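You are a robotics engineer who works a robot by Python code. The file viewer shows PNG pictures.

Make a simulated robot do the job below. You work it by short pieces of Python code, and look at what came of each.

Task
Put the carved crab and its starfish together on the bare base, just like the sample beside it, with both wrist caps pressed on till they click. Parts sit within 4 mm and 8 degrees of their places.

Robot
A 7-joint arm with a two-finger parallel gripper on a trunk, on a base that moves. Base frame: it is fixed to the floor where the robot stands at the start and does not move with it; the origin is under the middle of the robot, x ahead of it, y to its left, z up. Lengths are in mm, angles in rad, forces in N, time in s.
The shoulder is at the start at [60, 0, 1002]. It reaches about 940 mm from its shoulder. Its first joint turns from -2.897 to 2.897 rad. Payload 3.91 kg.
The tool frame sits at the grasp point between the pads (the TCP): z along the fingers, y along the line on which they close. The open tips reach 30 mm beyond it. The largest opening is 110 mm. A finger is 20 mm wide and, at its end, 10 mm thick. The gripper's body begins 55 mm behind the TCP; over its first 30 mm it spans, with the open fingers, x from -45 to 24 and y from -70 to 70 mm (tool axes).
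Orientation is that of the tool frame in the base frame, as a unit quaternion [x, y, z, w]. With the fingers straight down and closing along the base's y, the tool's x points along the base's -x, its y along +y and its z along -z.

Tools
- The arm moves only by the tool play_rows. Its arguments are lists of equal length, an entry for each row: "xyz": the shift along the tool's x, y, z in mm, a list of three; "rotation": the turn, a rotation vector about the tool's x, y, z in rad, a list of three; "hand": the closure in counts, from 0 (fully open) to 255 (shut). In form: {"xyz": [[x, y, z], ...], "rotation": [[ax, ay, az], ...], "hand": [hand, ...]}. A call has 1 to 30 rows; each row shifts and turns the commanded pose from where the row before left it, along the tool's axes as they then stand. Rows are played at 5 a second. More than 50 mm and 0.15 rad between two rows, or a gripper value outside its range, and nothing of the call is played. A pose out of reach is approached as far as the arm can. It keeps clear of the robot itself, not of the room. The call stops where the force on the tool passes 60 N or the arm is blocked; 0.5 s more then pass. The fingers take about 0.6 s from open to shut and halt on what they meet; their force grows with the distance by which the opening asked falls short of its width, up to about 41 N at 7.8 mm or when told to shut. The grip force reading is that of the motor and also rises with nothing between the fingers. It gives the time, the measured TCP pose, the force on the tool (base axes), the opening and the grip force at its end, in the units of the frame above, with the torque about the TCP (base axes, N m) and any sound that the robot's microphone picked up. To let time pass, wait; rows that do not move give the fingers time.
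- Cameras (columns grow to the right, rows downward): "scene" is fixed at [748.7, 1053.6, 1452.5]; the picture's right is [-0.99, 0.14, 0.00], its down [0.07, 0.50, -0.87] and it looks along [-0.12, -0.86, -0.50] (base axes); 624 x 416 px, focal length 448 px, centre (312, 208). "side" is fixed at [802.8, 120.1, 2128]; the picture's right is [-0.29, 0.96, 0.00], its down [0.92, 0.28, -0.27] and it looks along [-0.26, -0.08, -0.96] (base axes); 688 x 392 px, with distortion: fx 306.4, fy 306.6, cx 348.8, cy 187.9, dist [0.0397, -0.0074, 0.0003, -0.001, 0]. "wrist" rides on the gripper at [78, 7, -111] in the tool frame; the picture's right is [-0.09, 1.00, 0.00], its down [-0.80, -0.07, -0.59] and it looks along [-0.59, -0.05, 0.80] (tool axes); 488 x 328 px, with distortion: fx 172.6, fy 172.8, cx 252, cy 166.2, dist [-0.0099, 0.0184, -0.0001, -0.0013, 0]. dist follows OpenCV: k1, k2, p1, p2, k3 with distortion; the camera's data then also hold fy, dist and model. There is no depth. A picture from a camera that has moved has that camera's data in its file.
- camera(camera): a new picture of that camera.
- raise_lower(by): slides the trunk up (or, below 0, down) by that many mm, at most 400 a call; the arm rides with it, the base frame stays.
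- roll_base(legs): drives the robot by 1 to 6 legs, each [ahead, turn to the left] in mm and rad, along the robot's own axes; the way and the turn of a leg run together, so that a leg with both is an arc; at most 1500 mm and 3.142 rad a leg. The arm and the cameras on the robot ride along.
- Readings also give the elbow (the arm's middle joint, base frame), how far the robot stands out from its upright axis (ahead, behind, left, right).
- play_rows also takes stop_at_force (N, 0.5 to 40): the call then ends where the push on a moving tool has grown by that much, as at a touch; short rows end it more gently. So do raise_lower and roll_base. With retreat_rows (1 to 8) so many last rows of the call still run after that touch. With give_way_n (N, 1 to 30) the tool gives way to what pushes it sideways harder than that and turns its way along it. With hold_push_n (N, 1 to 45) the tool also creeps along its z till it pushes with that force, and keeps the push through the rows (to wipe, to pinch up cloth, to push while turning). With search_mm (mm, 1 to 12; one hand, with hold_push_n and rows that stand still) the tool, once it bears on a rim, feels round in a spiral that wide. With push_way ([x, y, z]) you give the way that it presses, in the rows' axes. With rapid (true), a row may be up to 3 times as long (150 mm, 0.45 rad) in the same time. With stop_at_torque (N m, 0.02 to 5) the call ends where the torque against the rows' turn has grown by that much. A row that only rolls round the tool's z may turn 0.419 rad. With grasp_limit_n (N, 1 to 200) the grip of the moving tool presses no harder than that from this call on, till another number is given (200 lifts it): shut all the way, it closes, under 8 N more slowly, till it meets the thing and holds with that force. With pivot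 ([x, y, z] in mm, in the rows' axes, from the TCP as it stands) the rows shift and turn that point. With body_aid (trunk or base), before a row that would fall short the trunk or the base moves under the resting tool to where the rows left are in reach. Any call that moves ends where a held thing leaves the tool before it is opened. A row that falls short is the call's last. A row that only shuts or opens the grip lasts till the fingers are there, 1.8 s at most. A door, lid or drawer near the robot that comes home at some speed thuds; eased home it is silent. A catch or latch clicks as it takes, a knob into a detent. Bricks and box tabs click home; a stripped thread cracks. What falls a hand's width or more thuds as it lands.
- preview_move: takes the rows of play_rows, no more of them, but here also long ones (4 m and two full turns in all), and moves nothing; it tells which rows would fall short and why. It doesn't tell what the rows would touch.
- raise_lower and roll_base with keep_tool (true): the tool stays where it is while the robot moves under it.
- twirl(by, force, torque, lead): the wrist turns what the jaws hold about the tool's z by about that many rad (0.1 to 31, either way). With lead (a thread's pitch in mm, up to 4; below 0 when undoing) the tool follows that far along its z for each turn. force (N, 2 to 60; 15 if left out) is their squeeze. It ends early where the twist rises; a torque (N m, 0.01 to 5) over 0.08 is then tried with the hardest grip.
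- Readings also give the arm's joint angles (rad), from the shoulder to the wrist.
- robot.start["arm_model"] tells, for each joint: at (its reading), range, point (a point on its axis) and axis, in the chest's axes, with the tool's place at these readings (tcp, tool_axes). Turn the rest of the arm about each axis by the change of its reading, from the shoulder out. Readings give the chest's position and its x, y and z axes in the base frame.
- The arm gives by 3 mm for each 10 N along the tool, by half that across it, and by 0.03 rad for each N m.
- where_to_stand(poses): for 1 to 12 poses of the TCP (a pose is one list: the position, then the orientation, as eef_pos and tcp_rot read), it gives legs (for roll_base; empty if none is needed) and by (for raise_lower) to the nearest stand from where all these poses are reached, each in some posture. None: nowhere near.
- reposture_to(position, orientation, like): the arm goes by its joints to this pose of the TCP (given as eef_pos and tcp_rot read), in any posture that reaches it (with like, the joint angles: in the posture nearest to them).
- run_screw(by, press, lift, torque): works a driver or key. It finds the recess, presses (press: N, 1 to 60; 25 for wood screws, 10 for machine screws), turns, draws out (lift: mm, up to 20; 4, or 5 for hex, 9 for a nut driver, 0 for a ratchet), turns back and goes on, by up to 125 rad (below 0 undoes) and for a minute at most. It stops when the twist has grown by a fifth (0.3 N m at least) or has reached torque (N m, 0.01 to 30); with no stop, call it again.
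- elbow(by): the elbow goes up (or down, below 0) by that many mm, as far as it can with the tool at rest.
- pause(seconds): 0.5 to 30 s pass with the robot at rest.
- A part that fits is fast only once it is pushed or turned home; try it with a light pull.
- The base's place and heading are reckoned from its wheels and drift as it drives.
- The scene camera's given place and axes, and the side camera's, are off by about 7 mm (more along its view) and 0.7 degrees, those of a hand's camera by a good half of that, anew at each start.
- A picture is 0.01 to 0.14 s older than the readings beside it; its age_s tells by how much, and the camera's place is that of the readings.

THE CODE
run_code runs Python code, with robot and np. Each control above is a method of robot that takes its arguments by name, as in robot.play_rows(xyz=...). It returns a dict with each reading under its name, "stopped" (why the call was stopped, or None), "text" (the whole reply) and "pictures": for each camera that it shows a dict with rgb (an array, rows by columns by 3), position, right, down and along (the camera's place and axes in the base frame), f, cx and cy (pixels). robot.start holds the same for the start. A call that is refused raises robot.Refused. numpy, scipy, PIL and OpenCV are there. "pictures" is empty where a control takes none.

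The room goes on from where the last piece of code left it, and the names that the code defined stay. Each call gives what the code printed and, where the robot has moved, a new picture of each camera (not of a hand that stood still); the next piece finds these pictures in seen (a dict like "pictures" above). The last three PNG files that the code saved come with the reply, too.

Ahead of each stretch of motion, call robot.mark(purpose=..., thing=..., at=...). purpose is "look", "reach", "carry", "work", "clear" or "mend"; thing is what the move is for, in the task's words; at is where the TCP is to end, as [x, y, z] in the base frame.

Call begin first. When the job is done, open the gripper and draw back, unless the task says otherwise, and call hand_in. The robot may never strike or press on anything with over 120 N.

Request:
begin()

```text
The code runs in /workdir/runs/start0.
clock: 0.0
eef_pos: [0.2, -417.5, 1134.4]
tcp_rot: [0.0, 1.0, 0.0, -0.001]
ft_force: [-0.9, -0.4, 0.2]
ft_torque: [0.03, 0.03, -0.01]
opening: 110.3
gripper_force: 0.1
joint angles: [1.749, 0.089, 0.04, 1.696, -0.005, 1.356, -1.707]
elbow: [49.5, -71.0, 1374.6]
trunk travel left (down, up): [-447.0, 163.0]
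robot x, y, heading: [-0.9, 1.7, 0.002]
stands out: [250.0, 250.0, 258.0, 487.0]
chest position: [-0.1, -0.0, 1001.4]
chest axes: [[1.0, 0.0, 0.0], [0.0, 1.0, 0.0], [0.0, 0.0, 1.0]]
at 0 s; pictures: scene, wrist, side
```

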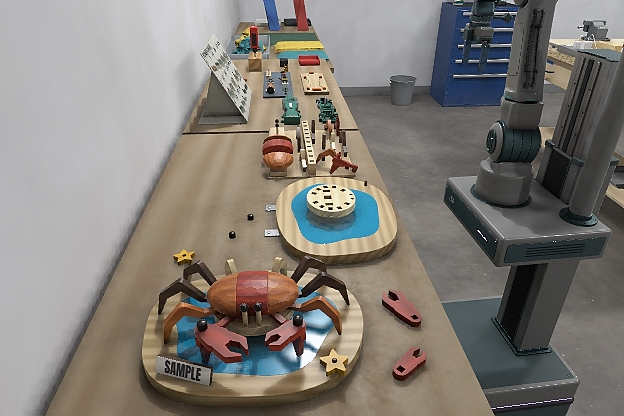

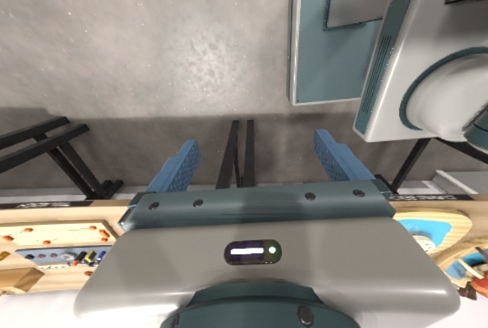

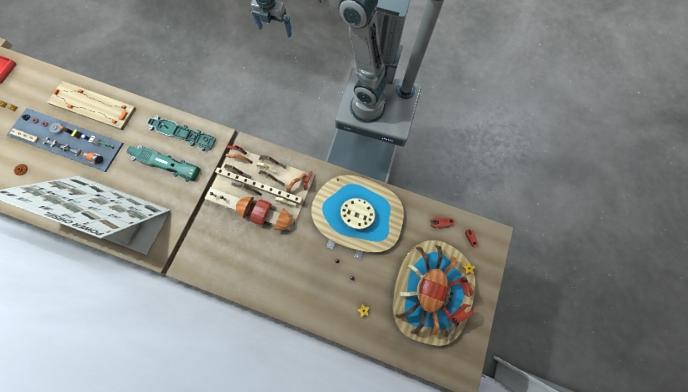

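```python
import cv2, json
from PIL import Image
st=robot.start
print(st.keys())
print(st['text'])
print(st['arm_model'])
for k,v in st['pictures'].items():
    print(k,{a:b for a,b in v.items() if a!='rgb'})
def crop(p,box,s,name):
    im=p['rgb'] if isinstance(p,dict) else p
    x0,y0,x1,y1=box
    c=cv2.resize(np.ascontiguousarray(im[y0:y1,x0:x1]),None,fx=s,fy=s,interpolation=cv2.INTER_CUBIC)
    Image.fromarray(c).save(name)
P0=st['pictures']
crop(P0['scene'],(130,230,440,416),4,'a.png')
crop(P0['scene'],(220,105,410,275),6,'b.png')
crop(P0['side'],(195,130,515,360),4,'c.png')
```

```text
dict_keys(['stopped', 'text', 'clock', 'eef_pos', 'tcp_rot', 'ft_force', 'ft_torque', 'opening', 'gripper_force', 'joint angles', 'elbow', 'trunk travel left (down, up)', 'robot x, y, heading', 'stands out', 'chest position', 'chest axes', 'pictures', 'arm_model'])
clock: 0.0
eef_pos: [0.2, -417.5, 1134.4]
tcp_rot: [0.0, 1.0, 0.0, -0.001]
ft_force: [-0.9, -0.4, 0.2]
ft_torque: [0.03, 0.03, -0.01]
opening: 110.3
gripper_force: 0.1
joint angles: [1.749, 0.089, 0.04, 1.696, -0.005, 1.356, -1.707]
elbow: [49.5, -71.0, 1374.6]
trunk travel left (down, up): [-447.0, 163.0]
robot x, y, heading: [-0.9, 1.7, 0.002]
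stands out: [250.0, 250.0, 258.0, 487.0]
chest position: [-0.1, -0.0, 1001.4]
chest axes: [[1.0, 0.0, 0.0], [0.0, 1.0, 0.0], [0.0, 0.0, 1.0]]
{'at': [1.74865, 0.08866, 0.04049, 1.69698, -0.00576, 1.35647, -1.70746], 'range': [[-2.86234, 2.86234], [-1.46608, 2.05949], [-2.56563, 2.56563], [0.03491, 2.56563], [-2.86234, 2.86234], [-2.00713, 2.00713], [-3.00197, 3.00197]], 'point': [[60.0, 0.0, -159.9], [60.0, 0.0, 0.1], [58.3, -9.9, 113.6], [48.9, -70.3, 375.2], [32.8, -186.7, 388.3], [1.1, -417.1, 337.6], [1.0, -417.0, 267.6]], 'axis': [[0.0, 0.0, -1.0], [0.9842, -0.1769, 0.0], [-0.0156, -0.087, 0.9961], [0.9906, -0.1371, 0.0036], [-0.1332, -0.9679, -0.213], [0.9907, -0.1359, -0.002], [-0.0019, 0.0006, -1.0]], 'slides': [False, False, False, False, False, False, False], 'tcp': [0.7, -416.9, 132.6], 'tool_axes': [[-1.0, -0.0004, 0.0019], [-0.0004, 1.0, 0.0006], [-0.0019, 0.0006, -1.0]]}
scene {'position': array([ 748.7, 1053.6, 1452.5]), 'right': array([-0.9903,  0.1388,  0.    ]), 'down': array([ 0.0694,  0.4952, -0.866 ]), 'along': array([-0.1202, -0.8576, -0.5001]), 'f': 447.7, 'cx': 312.0, 'cy': 208.0, 'age_s': 0.071}
wrist {'position': array([ -75.9, -409.8, 1246.1]), 'right': array([0.0875, 0.9962, 0.001 ]), 'down': array([ 0.8021, -0.0711,  0.5928]), 'along': array([ 0.5907, -0.051 , -0.8053]), 'f': 172.6, 'cx': 252.0, 'cy': 166.2, 'fy': 172.8, 'dist': array([-0.0099,  0.0184, -0.0001, -0.0013,  0.    ]), 'model': 'radial', 'age_s': 0.083}
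side {'position': array([ 802.8,  120.1, 2128. ]), 'right': array([-0.2885,  0.9575,  0.    ]), 'down': array([ 0.9214,  0.2776, -0.2721]), 'along': array([-0.2605, -0.0785, -0.9623]), 'f': 306.4, 'cx': 348.8, 'cy': 187.9, 'fy': 306.6, 'dist': array([ 0.0397, -0.0074,  0.0003, -0.001 ,  0.    ]), 'model': 'radial', 'age_s': 0.09}
at 0 s; pictures: a.png, b.png, c.png
```

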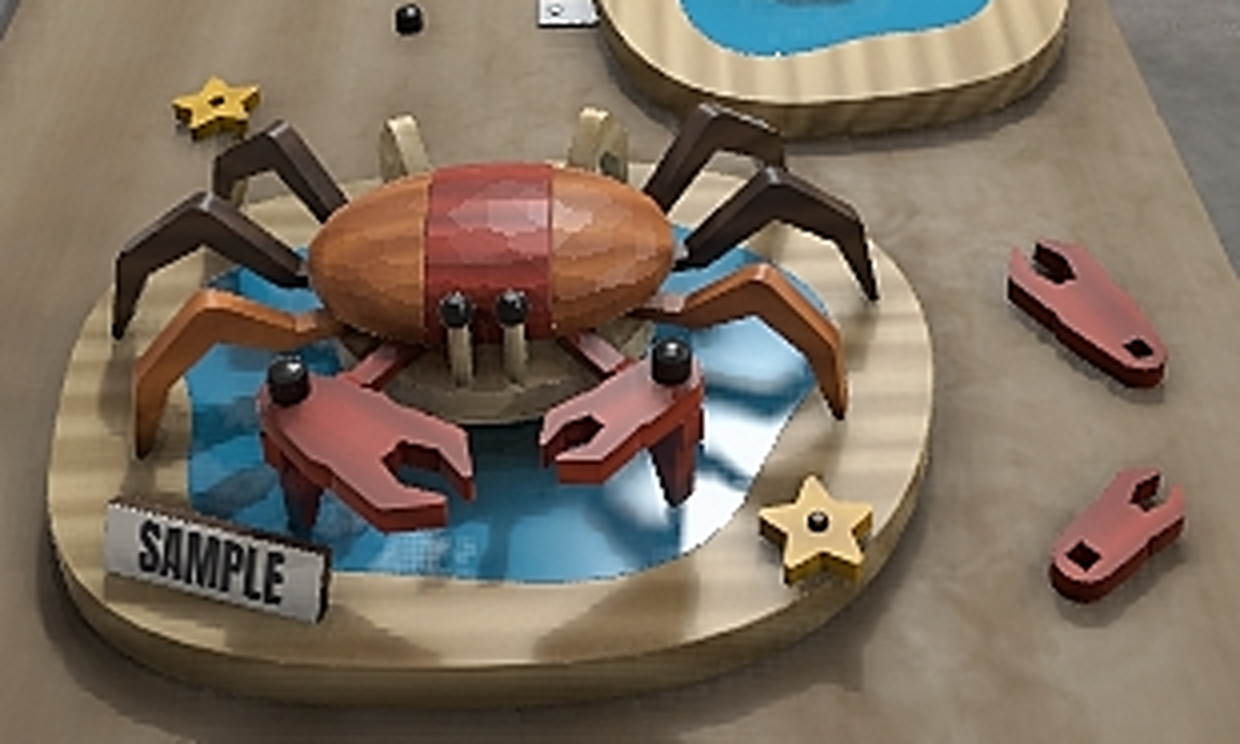

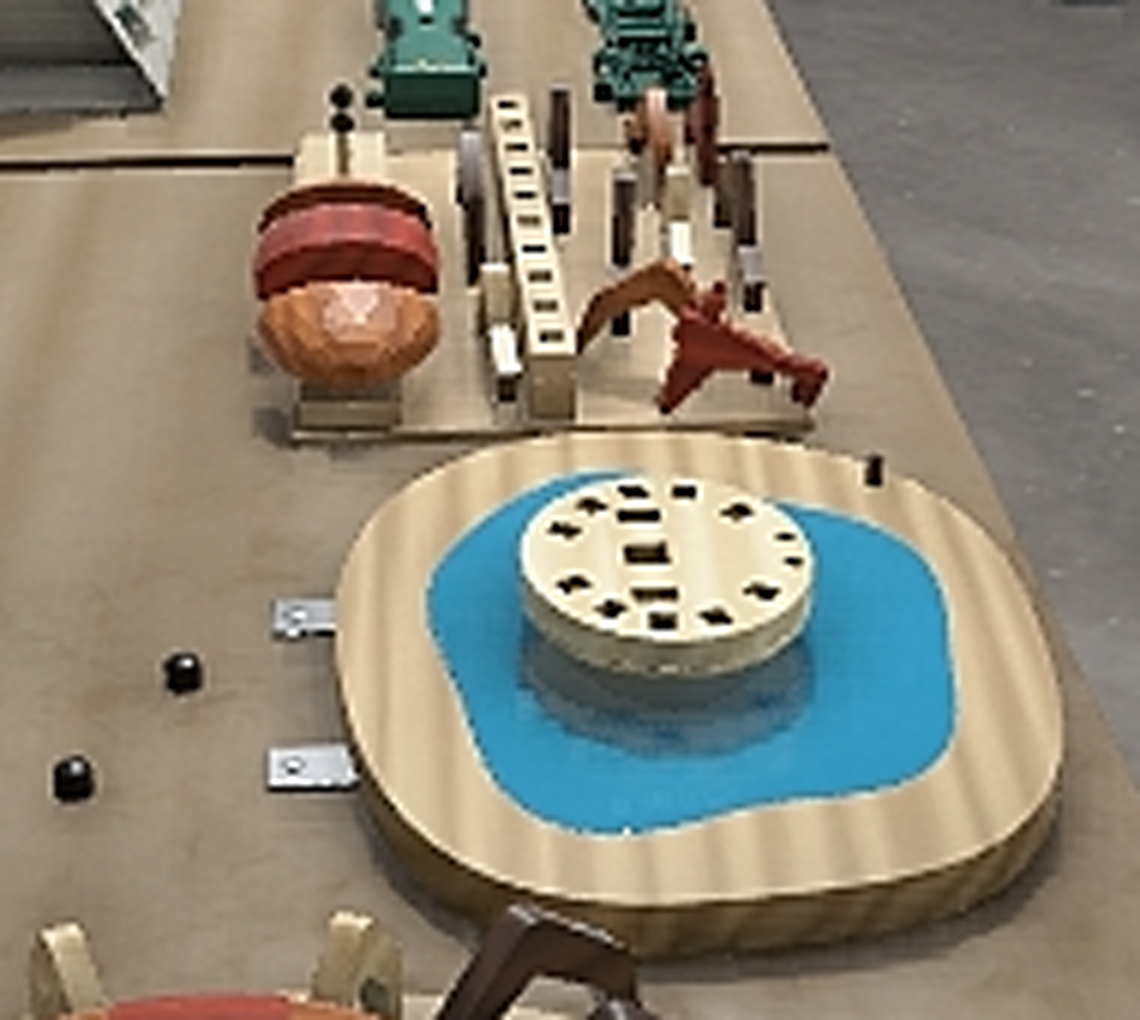

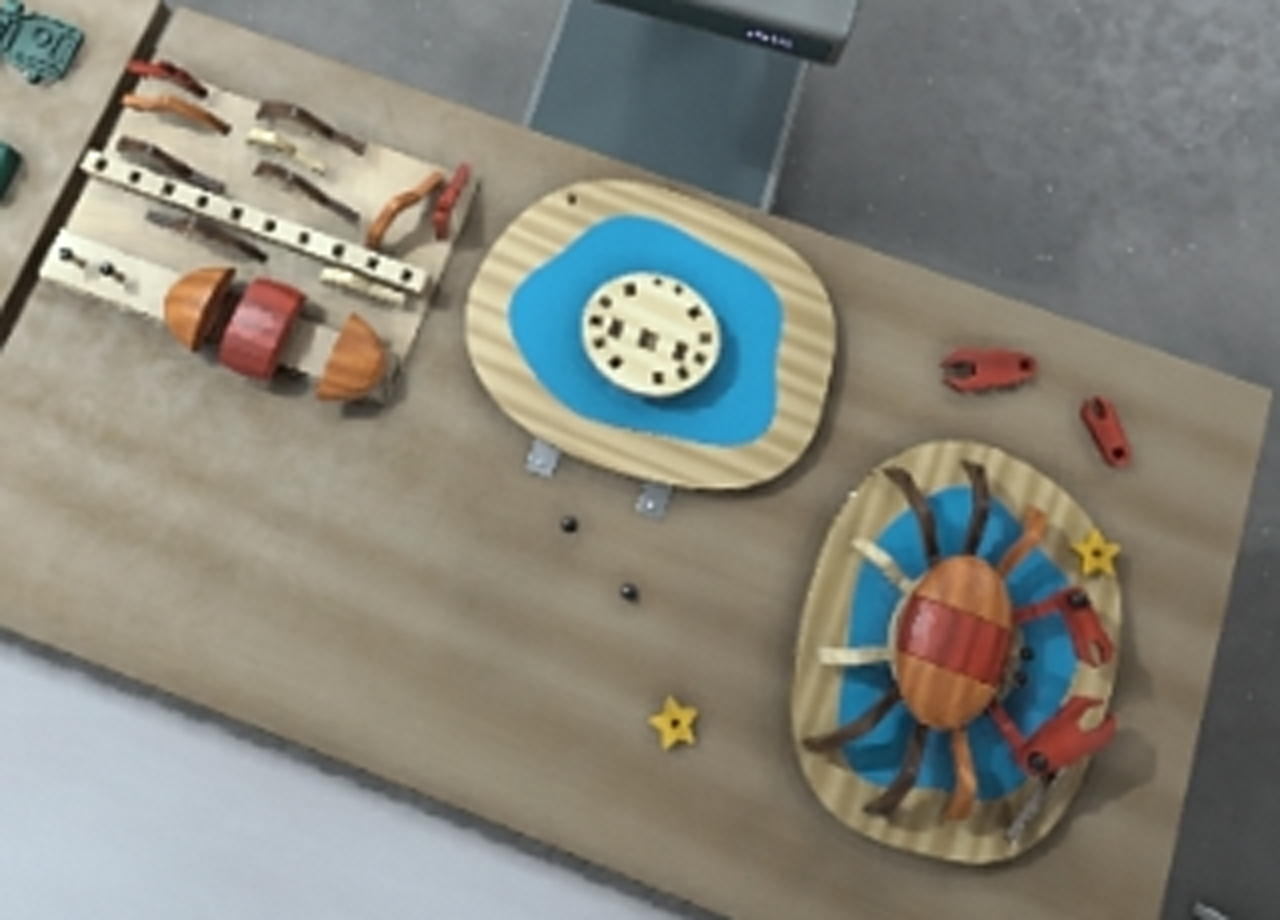

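```python
import os
from scipy.spatial.transform import Rotation as Rot
from scipy.optimize import least_squares
def grab(cam,n=6):
    ps=[robot.camera(camera=cam)['pictures'][cam] for i in range(n)]
    p=dict(ps[-1]); p['rgb']=np.mean([q['rgb'].astype(float) for q in ps],0).round().astype(np.uint8)
    return p
def KD(p):
    K=np.array([[p['f'],0,p['cx']],[0,p.get('fy',p['f']),p['cy']],[0,0,1.]])
    return K,np.array(p.get('dist',np.zeros(5)),float)
def CR(p):
    R=np.array([p['right'],p['down'],p['along']],float)
    u,s,vt=np.linalg.svd(R); return u@vt
def proj(p,X):
    X=np.atleast_2d(np.array(X,float)); K,D=KD(p)
    c=(X-p['position'])@CR(p).T
    x=c[:,0]/c[:,2]; y=c[:,1]/c[:,2]; r2=x*x+y*y
    k=1+D[0]*r2+D[1]*r2*r2+D[4]*r2**3
    xd=x*k+2*D[2]*x*y+D[3]*(r2+2*x*x); yd=y*k+D[2]*(r2+2*y*y)+2*D[3]*x*y
    return np.c_[K[0,0]*xd+K[0,2],K[1,1]*yd+K[1,2]]
def ray(p,uv):
    K,D=KD(p); uv=np.array(uv,float).reshape(-1,1,2)
    n=cv2.undistortPointsIter(uv,K,D,None,None,(3,50,1e-9)).reshape(-1,2)
    d=np.c_[n,np.ones(len(n))]@CR(p); return d/np.linalg.norm(d,axis=1)[:,None]
def onz(p,uv,z):
    d=ray(p,uv); t=(z-p['position'][2])/d[:,2]; r=p['position']+d*t[:,None]
    return r[0] if len(r)==1 else r
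def tri(obs):
    A=np.zeros((3,3));b=np.zeros(3)
    for p,uv in obs:
        d=ray(p,uv)[0]; M=np.eye(3)-np.outer(d,d); A+=M; b+=M@p['position']
    X=np.linalg.solve(A,b)
    return X,[np.round(proj(p,X)[0]-uv,1) for p,uv in obs]
np.set_printoptions(precision=2,suppress=True,linewidth=160)
S0=grab('scene',10); D0=grab('side',10)
print(robot.camera(camera='scene')['text'])
def uc(box,s,u,v): return np.array([box[0]+(u+.5)/s-.5, box[1]+(v+.5)/s-.5])
A=((130,230),4);B=((220,105),6);C=((195,130),4)
for n,a,b in [('cap1',uc(*B,183,670),uc(*C,569,523)),('cap2',uc(*B,73,776),uc(*C,629,592)),('star',uc(*A,217,101),uc(*C,674,723)),
  ('sstar',uc(*A,818,520),uc(*C,1096,553)),('hubc',uc(*B,646,552),uc(*C,648,339)),('pin',uc(*B,874,462),uc(*C,572,199)),
  ('scapL',uc(*A,672,350),uc(*C,1077,598)),('scapR',uc(*A,288,370),uc(*C,1038,763)),('claw1h',uc(*A,1138,347),uc(*C,1026,364)),('claw2h',uc(*A,1082,555),uc(*C,1119,453)),
  ('bar0',uc(*B,551,335),uc(*C,407,275)),('bar9',uc(*B,507,104),uc(*C,100,164)),('eye',uc(*B,342,97),uc(*C,65,254)),('br1',uc(*B,295,617),uc(*C,542,461)),('br2',uc(*B,295,766),uc(*C,651,504))]:
    print(n,*tri([(S0,a),(D0,b)]))
crop(S0,(250,110,370,190),10,'a.png')
crop(D0,(200,135,320,240),10,'b.png')
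crop(D0,(385,230,490,355),9,'c.png')
```

```text
taken
cap1 [766.29  58.3  860.75] [array([ 1.2, -0.1]), array([-0.2,  0.8])]
cap2 [811.93 135.02 860.67] [array([ 1.2, -0.1]), array([-0.2,  0.7])]
star [914.88 210.79 863.62] [array([ 1.7, -0.1]), array([-0.1,  1. ])]
sstar [642.26 561.06 880.53] [array([ 0.9, -0.2]), array([-0.1,  0.4])]
hubc [572.75  83.04 916.7 ] [array([ 0.5, -0.1]), array([-0.1,  0.3])]
pin [445.37 -36.98 889.9 ] [array([-0.,  0.]), array([ 0., -0.])]
scapL [696.  527.8 948.3] [array([ 1.3, -0.2]), array([-0.1,  0.5])]
scapR [844.21 520.21 950.41] [array([ 2.1, -0.3]), array([-0.,  1.])]
claw1h [473.07 464.58 860.57] [array([ 0.5, -0.1]), array([-0.1,  0.2])]
claw2h [534.54 573.72 857.01] [array([ 0.5, -0.1]), array([-0.1,  0.2])]
bar0 [ 577.3  -173.2   902.85] [array([ 0.4, -0.1]), array([-0.1,  0.3])]
bar9 [ 556.49 -519.21  903.49] [array([ 0.3, -0.1]), array([-0.1,  0.3])]
eye [ 658.12 -507.53  916.7 ] [array([ 0.3, -0. ]), array([-0.1,  0.2])]
br1 [715.86  13.23 857.27] [array([ 1.3, -0.2]), array([-0.2,  0.8])]
br2 [723.66 131.94 855.51] [array([ 1. , -0.1]), array([-0.2,  0.6])]
at 0 s; pictures: a.png, b.png, c.png
```

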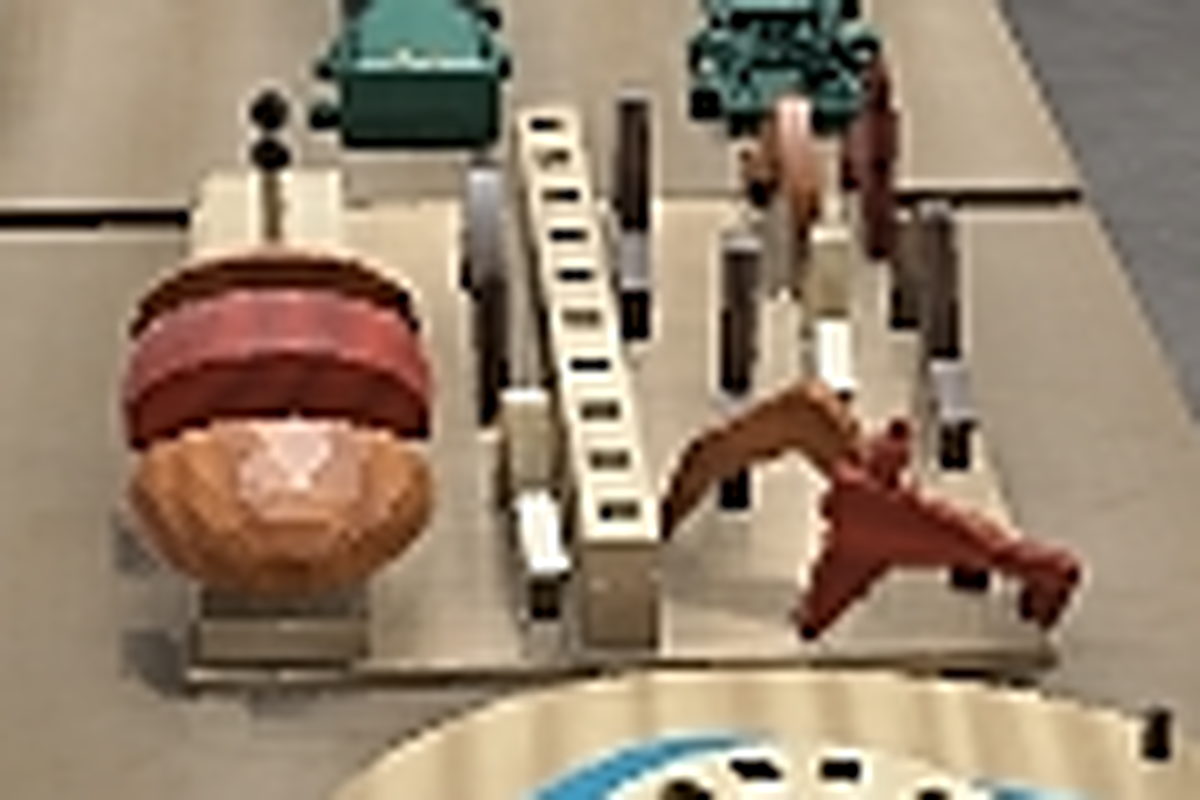

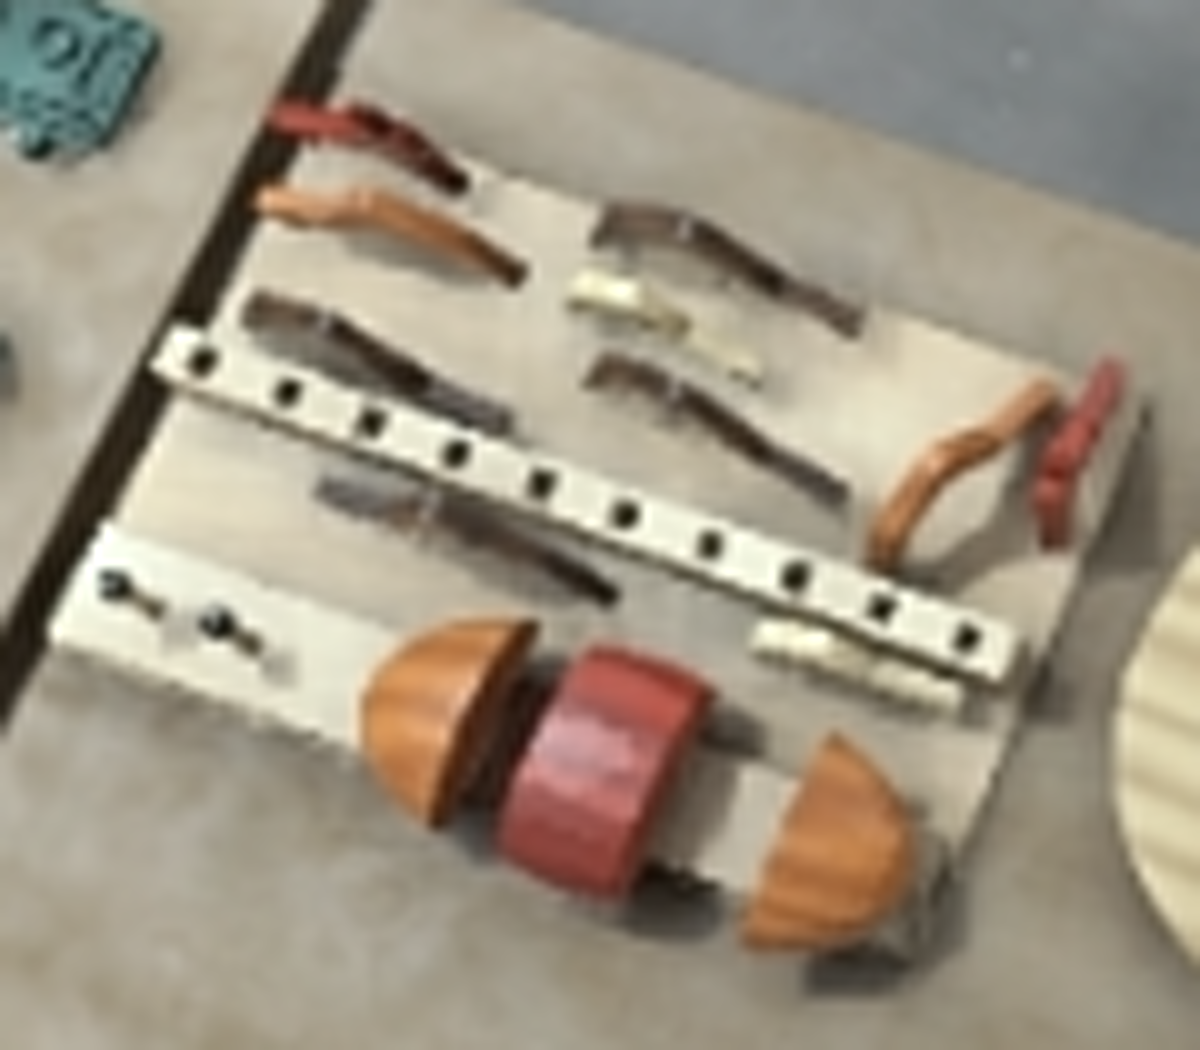

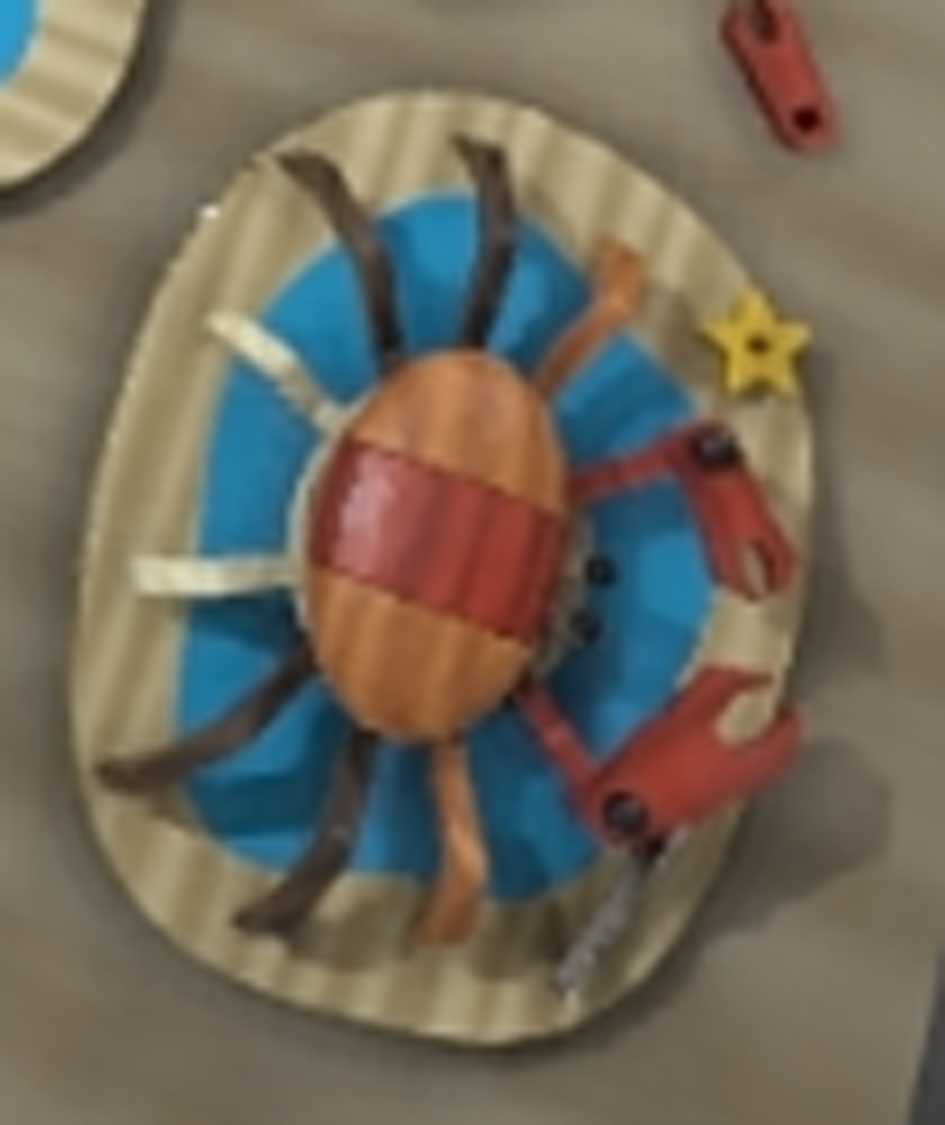

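```python
print(onz(D0,[[237,131],[512,227],[330,162],[400,187]],852))
print(tri([(S0,(444,181)),(D0,(353,71))]),tri([(S0,(498,241)),(D0,(406,139))]),tri([(S0,(447,180)),(D0,(336,120))]))
crop(S0,(420,100,624,416),3,'a.png')
crop(P0['wrist'],(0,0,488,328),2.5,'b.png')
crop(D0,(300,0,460,200),5,'c.png')
qd=[0,1,0,0]
pts=[[915,211,865],[660,-507,915],[535,574,860],[430,-500,900],[572,83,950],[445,-37,890],[812,135,865]]
print(robot.where_to_stand(poses=[p+qd for p in pts])['text'])
for p in pts: print(p,robot.where_to_stand(poses=[p+qd])['text'])
```

```text
[[ 346.92 -546.45  852.  ]
 [ 423.22  711.26  852.  ]
 [ 367.26  -98.13  852.  ]
 [ 389.54  227.05  852.  ]]
(array([  64.79, -124.74,  890.23]), [array([ 35.4, -20. ]), array([-8.9, 26.7])]) (array([153.16, 197.88, 821.75]), [array([ 2.1, -0.6]), array([-0.6,  1. ])]) (array([ 150.89, -139.83,  824.38]), [array([ 0.4, -0.1]), array([-0.1,  0.3])])
legs: [[300.0, 0.0]]
by: -200.0
[915, 211, 865] legs: [[0.0, 0.464], [335.4, 0.0], [0.0, -0.464]]
by: -100.0
[660, -507, 915] legs: [[0.0, -0.785], [212.1, 0.0], [0.0, 0.785]]
by: 0.0
[535, 574, 860] legs: [[0.0, 1.107], [167.7, 0.0], [0.0, -1.107]]
by: 0.0
[430, -500, 900] legs: [[0.0, -1.571], [75.0, 0.0], [0.0, 1.571]]
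by: 0.0
[572, 83, 950] legs: []
by: 0.0
[445, -37, 890] legs: []
by: 0.0
[812, 135, 865] legs: [[225.0, 0.0]]
by: -100.0
at 0 s; pictures: scene, wrist, side, a.png, b.png, c.png
```

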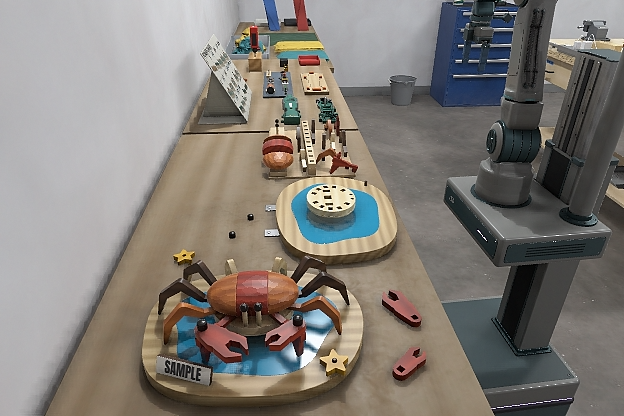

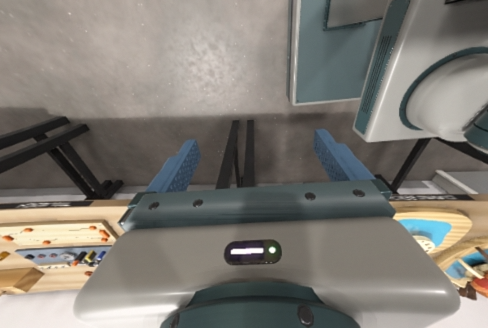

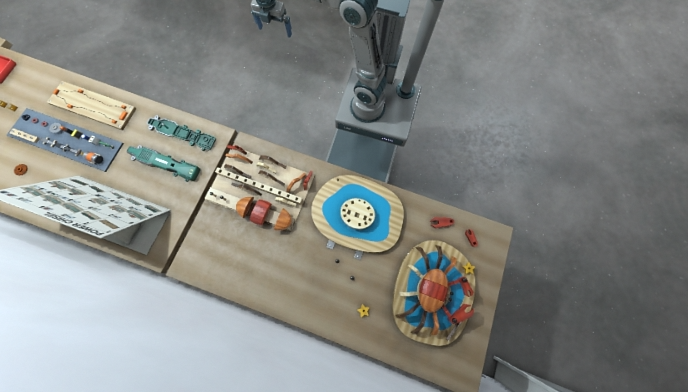

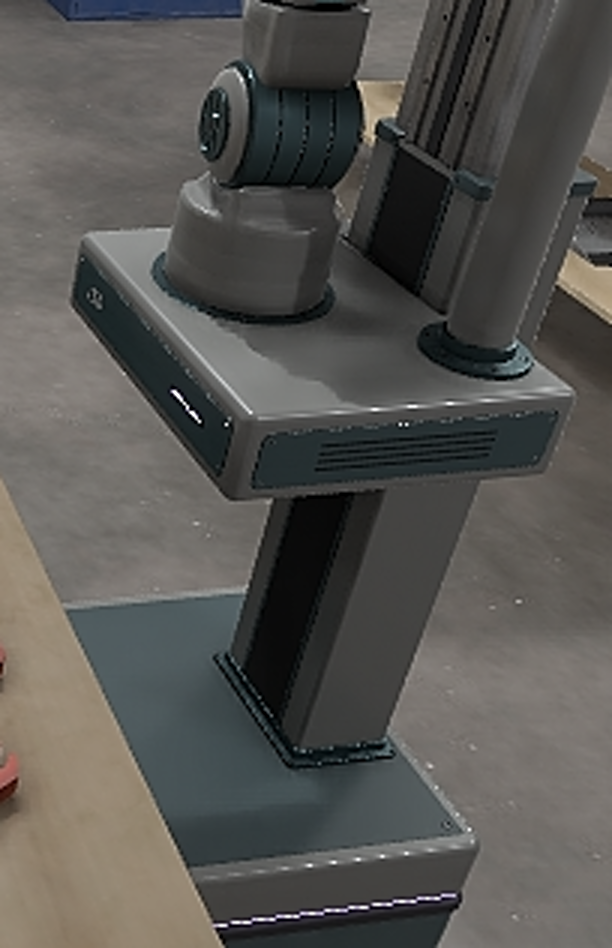

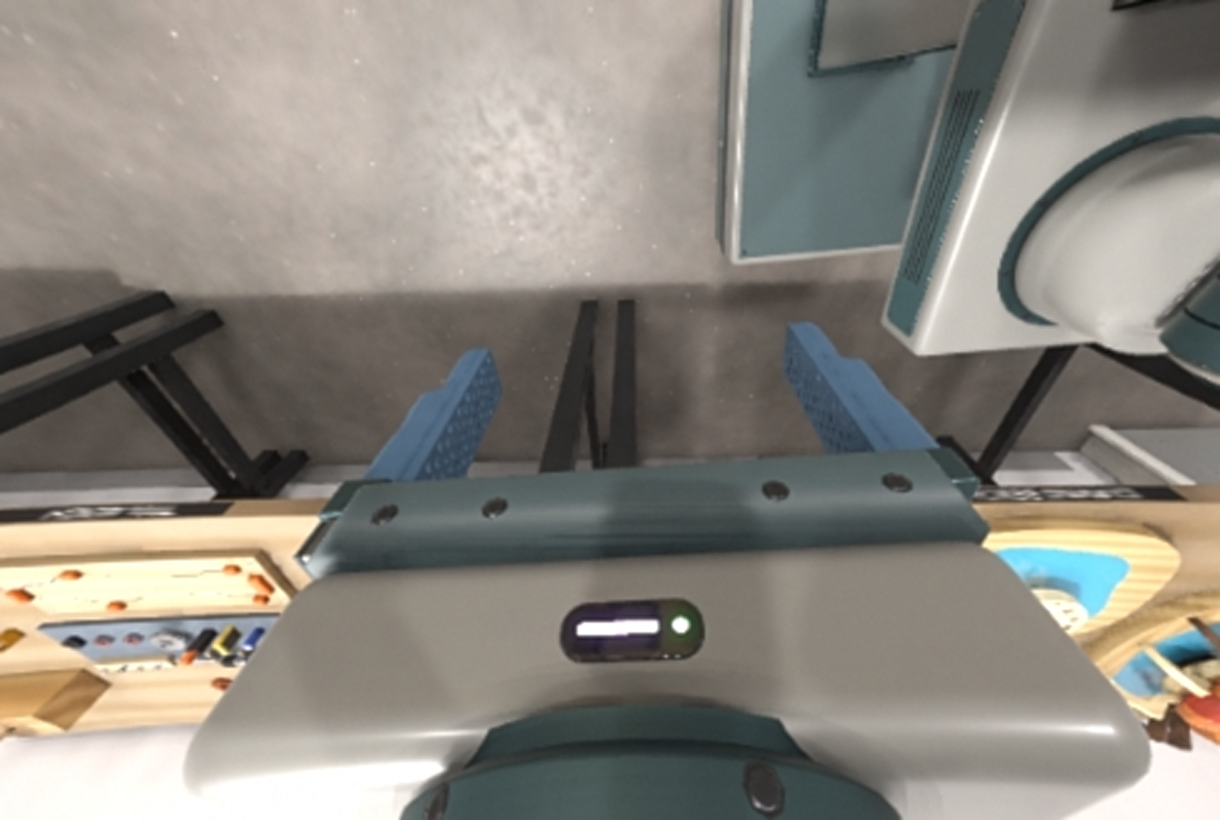

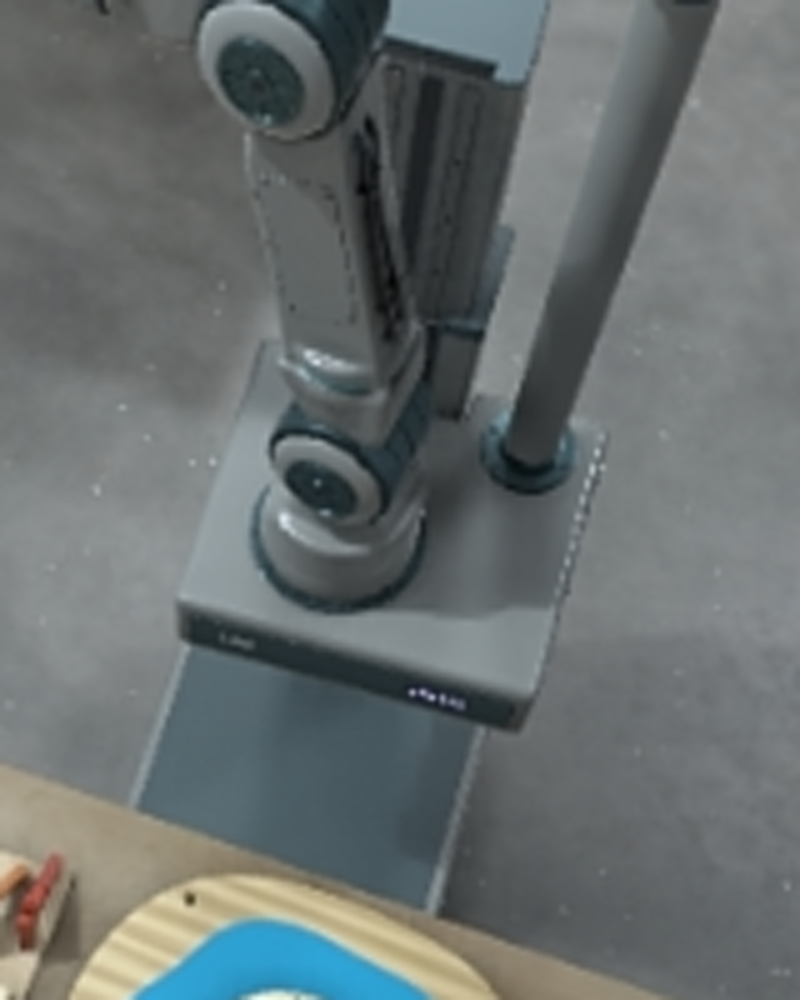

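```python
from scipy.spatial.transform import Slerp
RD=Rot.from_quat([0,1,0,0])
def Rz(a): return Rot.from_euler('z',a,degrees=True)
def RT(yaw,tilt=0):
    # yaw: way the camera looks (deg from base x); tilt>0: fingers lean that way
    return Rz(yaw)*Rot.from_euler('y',-tilt,degrees=True)*RD
G={'last':robot.start,'hand':0}
def upd(r):
    G['last']=r; return r
def meas():
    r=G['last']; return np.array(r['eef_pos'],float),Rot.from_quat(r['tcp_rot'])
def sync(): G['p'],G['R']=meas()
robot.mark(purpose='reach',thing='parts of the crab',at=[160,-417,1074])
r=upd(robot.roll_base(legs=[[160,0]])); print(r['text'])
r=upd(robot.raise_lower(by=-60)); print(r['text']); sync()
```

```text
clock: 1.8
eef_pos: [161.1, -416.6, 1133.7]
tcp_rot: [0.001, 1.0, 0.0, -0.001]
ft_force: [0.0, -0.1, -0.1]
ft_torque: [0.05, -0.03, 0.01]
opening: 110.3
gripper_force: 0.0
joint angles: [1.749, 0.089, 0.04, 1.696, -0.005, 1.356, -1.707]
elbow: [210.8, -70.1, 1378.6]
trunk travel left (down, up): [-447.0, 163.0]
robot x, y, heading: [164.3, -1.1, -0.004]
stands out: [250.0, 250.0, 258.0, 487.0]
chest position: [163.1, 0.7, 1002.5]
chest axes: [[1.0, -0.002, 0.0002], [0.002, 1.0, 0.0], [-0.0002, 0.0, 1.0]]
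clock: 3.1
eef_pos: [162.8, -416.8, 1074.7]
tcp_rot: [0.001, 1.0, 0.0, -0.001]
ft_force: [-0.3, 0.1, -0.6]
ft_torque: [-0.02, 0.0, -0.03]
opening: 110.3
gripper_force: 0.1
joint angles: [1.749, 0.089, 0.04, 1.695, -0.005, 1.358, -1.707]
elbow: [211.4, -70.8, 1318.1]
trunk travel left (down, up): [-387.0, 223.0]
robot x, y, heading: [164.4, -1.1, -0.004]
stands out: [250.0, 250.0, 258.0, 487.0]
chest position: [163.2, 0.6, 942.4]
chest axes: [[1.0, -0.0018, 0.0001], [0.0018, 1.0, 0.0001], [-0.0001, -0.0001, 1.0]]
at 3 s; pictures: scene, wrist, side
```

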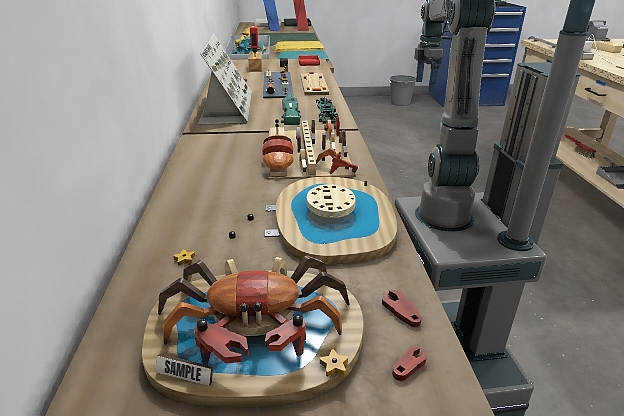

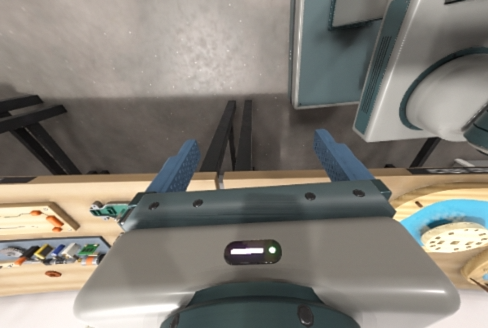

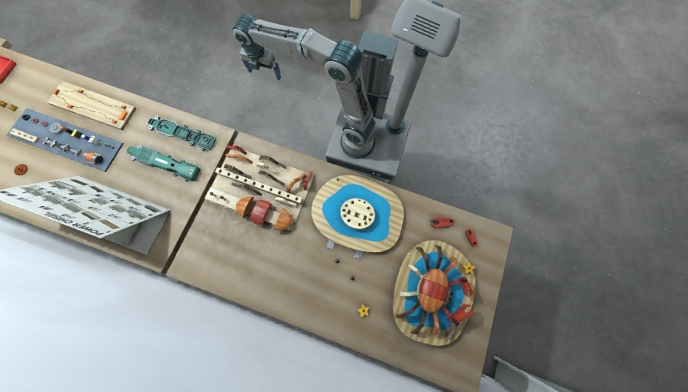

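```python
def mkpath(wps,v=42,w=0.135,blend=30,acc=0.5,p0=None,R0=None):
    P=[G['p'] if p0 is None else p0]+[np.array(a[0],float) for a in wps]
    Rs=[G['R'] if R0 is None else R0]
    for a in wps: Rs.append(a[1] if len(a)>1 and a[1] is not None else Rs[-1])
    H=[G['hand']]
    for a in wps: H.append(a[2] if len(a)>2 and a[2] is not None else H[-1])
    n=len(wps); 
    rv=[(Rs[i+1]*Rs[i].inv()).as_rotvec() for i in range(n)]
    L=[np.linalg.norm(P[i+1]-P[i]) for i in range(n)]
    def at(u):
        i=min(int(u),n-1); f=u-i
        return P[i]+f*(P[i+1]-P[i]),Rot.from_rotvec(rv[i]*f)*Rs[i],H[i]+f*(H[i+1]-H[i])
    us=np.linspace(0,n,n*100+1); pp=[];RR=[];hh=[]
    bl=blend if hasattr(blend,'__len__') else [blend]*(n-1)
    for u in us:
        p,R,h=at(u)
        for k in range(1,n):
            a=min(.45,bl[k-1]/max(L[k-1],1e-6)); b=min(.45,bl[k-1]/max(L[k],1e-6))
            if a>0 and b>0 and k-a<u<k+b:
                t=(u-(k-a))/(2*a) if u<k else .5+(u-k)/(2*b)
                p=(1-t)**2*at(k-a)[0]+2*t*(1-t)*P[k]+t*t*at(k+b)[0]
        pp.append(p);RR.append(R.as_quat());hh.append(h)
    pp=np.array(pp);RR=Rot.from_quat(RR)
    vs=np.array(v if hasattr(v,'__len__') else [v]*n,float)[np.minimum(us[:-1].astype(int),n-1)]
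    dr=(RR[:-1].inv()*RR[1:]).as_rotvec()
    ds=np.maximum(np.linalg.norm(np.diff(pp,axis=0),axis=1)/vs,np.linalg.norm(dr,axis=1)/w)+1e-9
    s=np.r_[0,np.cumsum(ds)]; S=s[-1]
    N=max(1,int(np.ceil(S)))
    while True:
        prof=np.minimum(1,np.minimum(np.arange(1,N+1),np.arange(N,0,-1))*acc*0.8)
        if prof.sum()>=S: break
        N+=1
    sk=np.cumsum(prof)/prof.sum()*S
    idx=np.interp(sk,s,np.arange(len(s)))
    sl=Slerp(np.arange(len(s)),RR)
    return [(np.array([np.interp(i,np.arange(len(s)),pp[:,k]) for k in range(3)]),sl(min(i,len(s)-1)),int(round(np.interp(i,np.arange(len(s)),hh)))) for i in idx]
def torows(path,p,R):
    xyz=[];rot=[];hand=[]
    for q,Q,h in path:
        xyz.append([float(x) for x in R.inv().apply(q-p)]); rot.append([float(x) for x in (R.inv()*Q).as_rotvec()]); hand.append(int(h)); p,R=q,Q
    return dict(xyz=xyz,rotation=rot,hand=hand)
def show(r):
    p,R=meas(); e=(R*G['R'].inv()).as_rotvec()
    print('t',r['clock'],'pos',p,'err',p-G['p'],'rerr(deg)',np.degrees(e),'F',r['ft_force'],'T',r['ft_torque'],'open',r['opening'],'gf',r['gripper_force'],'stop',r['stopped'])
    extra=[l for l in r['text'].split('\n') if l.split(':')[0] not in ('clock','eef_pos','tcp_rot','ft_force','ft_torque','opening','gripper_force','joint angles','elbow','trunk travel left (down, up)','robot x, y, heading','stands out','chest position','chest axes')]
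    if extra: print('   ',extra)
def play(path,quiet=False,**kw):
    k=int(np.ceil(len(path)/30)); m=int(np.ceil(len(path)/k))
    for i in range(0,len(path),m):
        part=path[i:i+m]
        r=upd(robot.play_rows(**torows(part,G['p'],G['R']),**kw))
        G['p'],G['R'],G['hand']=part[-1]
        if r['stopped']:
            show(r); sync(); return r
    if not quiet: show(r)
    return r
def go(wps,v=42,w=0.135,blend=30,quiet=False,**kw): return play(mkpath(wps,v,w,blend),quiet=quiet,**kw)
def prev(wps,p0=None,R0=None):
    path=[(np.array(a[0],float),a[1],0) for a in wps]
    return robot.preview_move(**torows(path,G['p'],G['R']))['text']
V={}
def snap(name,n=4):
    p=grab('wrist',n); p['tp'],p['tR']=meas(); p['cp'],p['cR']=G['p'].copy(),G['R']; p['q']=G['last']['joint angles']; p['open']=G['last']['opening']; V[name]=p; return p
print(prev([([500,-420,1010],RT(0))]))
robot.mark(purpose='look',thing='legs on the rack',at=[500,-420,1010])
r=go([([330,-420,1050],RT(0),100),([500,-420,1010],RT(0),140)],blend=80)
print(r['text'])
p=snap('r1'); crop(p,(60,0,440,200),4,'a.png')
```

```text
every row is in reach
t 5.9 pos [ 501.  -419.5 1009.8] err [ 1.   0.5 -0.2] rerr(deg) [ 0.34  0.11 -0.11] F [0.1, -0.2, -1.2] T [0.0, 0.01, 0.01] open 50.2 gf 0.1 stop None
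    ["joints allow a turn about the tool's z of: [4.189, -2.793]"]
clock: 5.9
eef_pos: [501.0, -419.5, 1009.8]
tcp_rot: [0.001, 1.0, 0.003, -0.001]
ft_force: [0.1, -0.2, -1.2]
ft_torque: [0.0, 0.01, 0.01]
opening: 50.2
gripper_force: 0.1
joint angles: [1.232, 0.346, 0.325, 1.56, -0.113, 1.258, -0.892]
elbow: [287.9, -151.9, 1287.1]
joints allow a turn about the tool's z of: [4.189, -2.793]
trunk travel left (down, up): [-387.0, 223.0]
robot x, y, heading: [164.3, -1.1, -0.004]
stands out: [393.0, 250.0, 258.0, 475.0]
chest position: [162.6, 0.5, 942.6]
chest axes: [[1.0, -0.0018, 0.0], [0.0018, 1.0, 0.0001], [0.0, -0.0001, 1.0]]
at 6 s; pictures: scene, wrist, side, a.png
```

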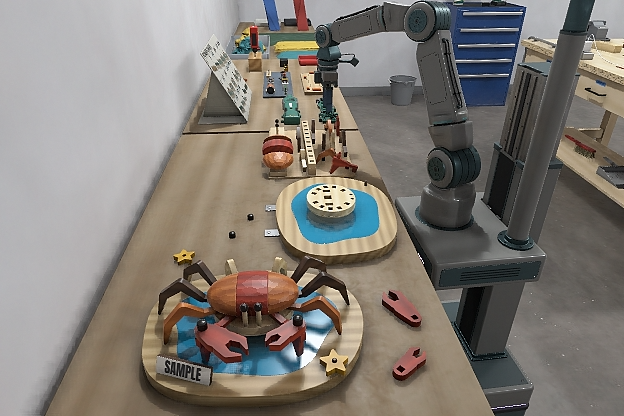

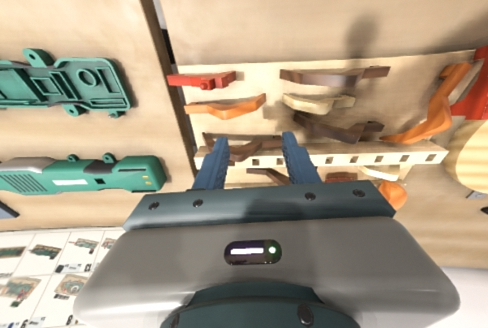

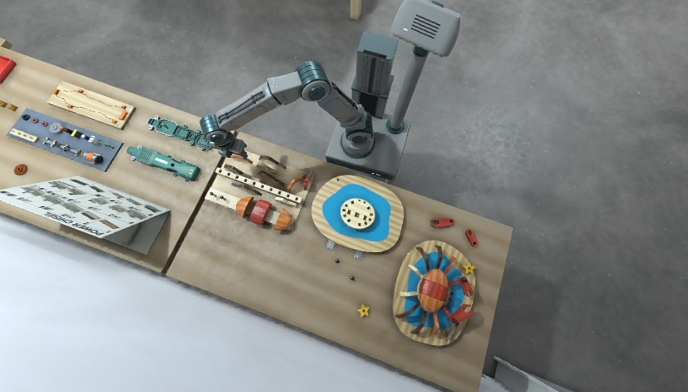

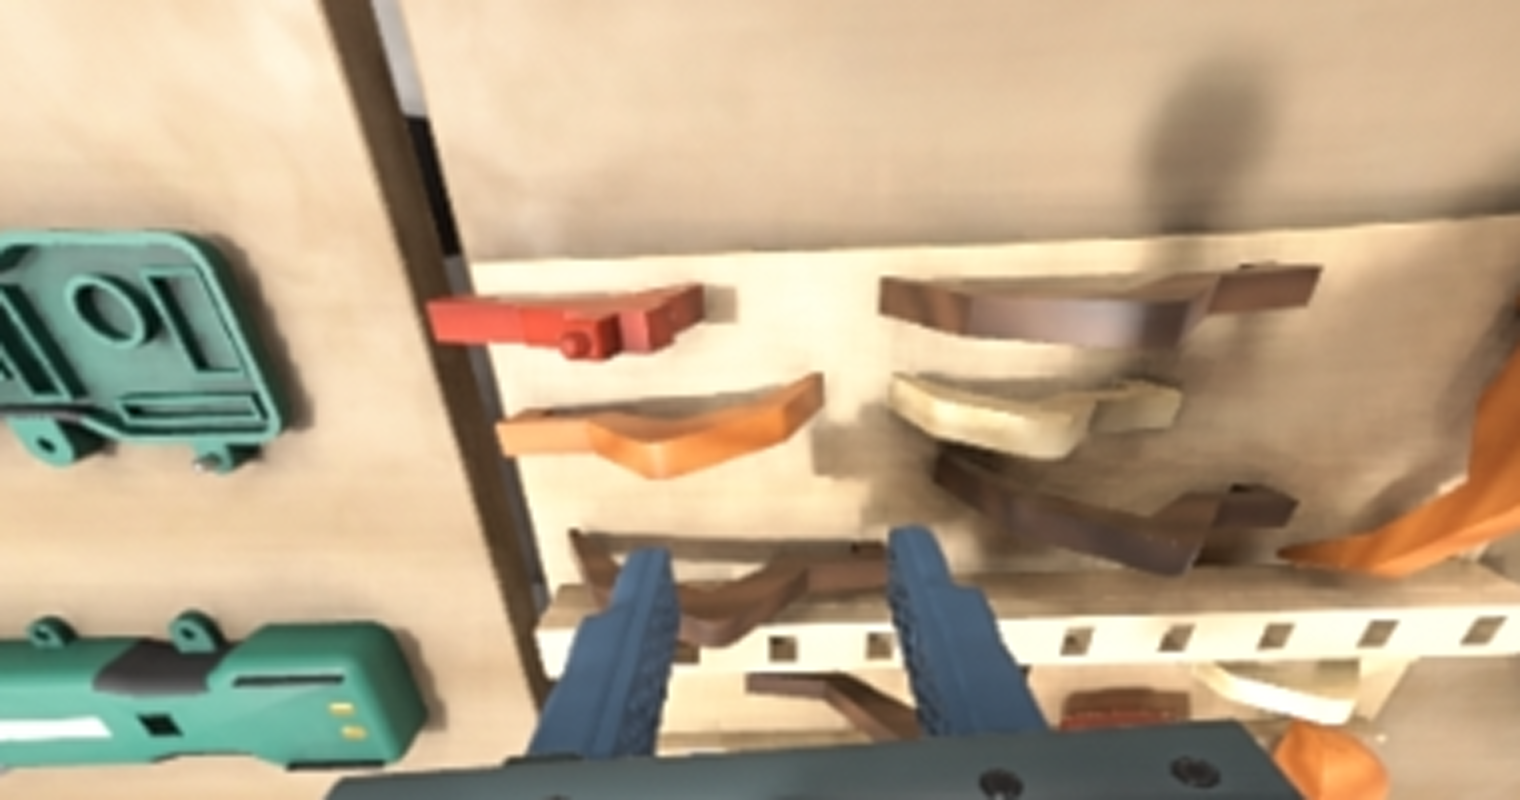

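```python
robot.mark(purpose='look',thing='legs, eyes and shell on the rack',at=[620,-380,1010])
go([([620,-380,1010],RT(0),140)]); p=snap('r2'); crop(p,(100,0,480,200),4,'a.png')
robot.mark(purpose='look',thing='legs on the rack',at=[525,-240,1010])
go([([525,-240,1010],RT(0),140)]); p=snap('r3'); crop(p,(20,0,400,200),4,'b.png')
robot.mark(purpose='look',thing='bare base',at=[570,70,985])
go([([550,-80,1010],RT(0),140),([570,70,985],RT(0),140)],blend=60); p=snap('h1'); crop(p,(60,0,440,200),4,'c.png')
```

```text
t 7.4 pos [ 620.8 -380.9 1009.2] err [ 0.8 -0.9 -0.8] rerr(deg) [0.34 0.11 0.  ] F [-0.4, 0.0, -0.1] T [-0.01, -0.01, 0.0] open 50.2 gf 0.1 stop None
    ["joints allow a turn about the tool's z of: [4.014, -2.967]"]
t 9.1 pos [ 525.3 -240.  1010.3] err [0.3 0.  0.3] rerr(deg) [ 0.23  0.   -0.11] F [-0.1, 0.9, -0.8] T [-0.03, 0.01, 0.0] open 50.2 gf 0.1 stop None
    ["joints allow a turn about the tool's z of: [3.665, -2.269]"]
t 11.6 pos [569.3  69.1 985.5] err [-0.7 -0.9  0.5] rerr(deg) [ 0.23  0.11 -0.11] F [0.4, 0.2, -0.2] T [0.04, -0.01, 0.01] open 50.2 gf 0.1 stop None
    ["joints allow a turn about the tool's z of: [4.014, -3.142]"]
at 12 s; pictures: scene, wrist, side, a.png, b.png, c.png
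```

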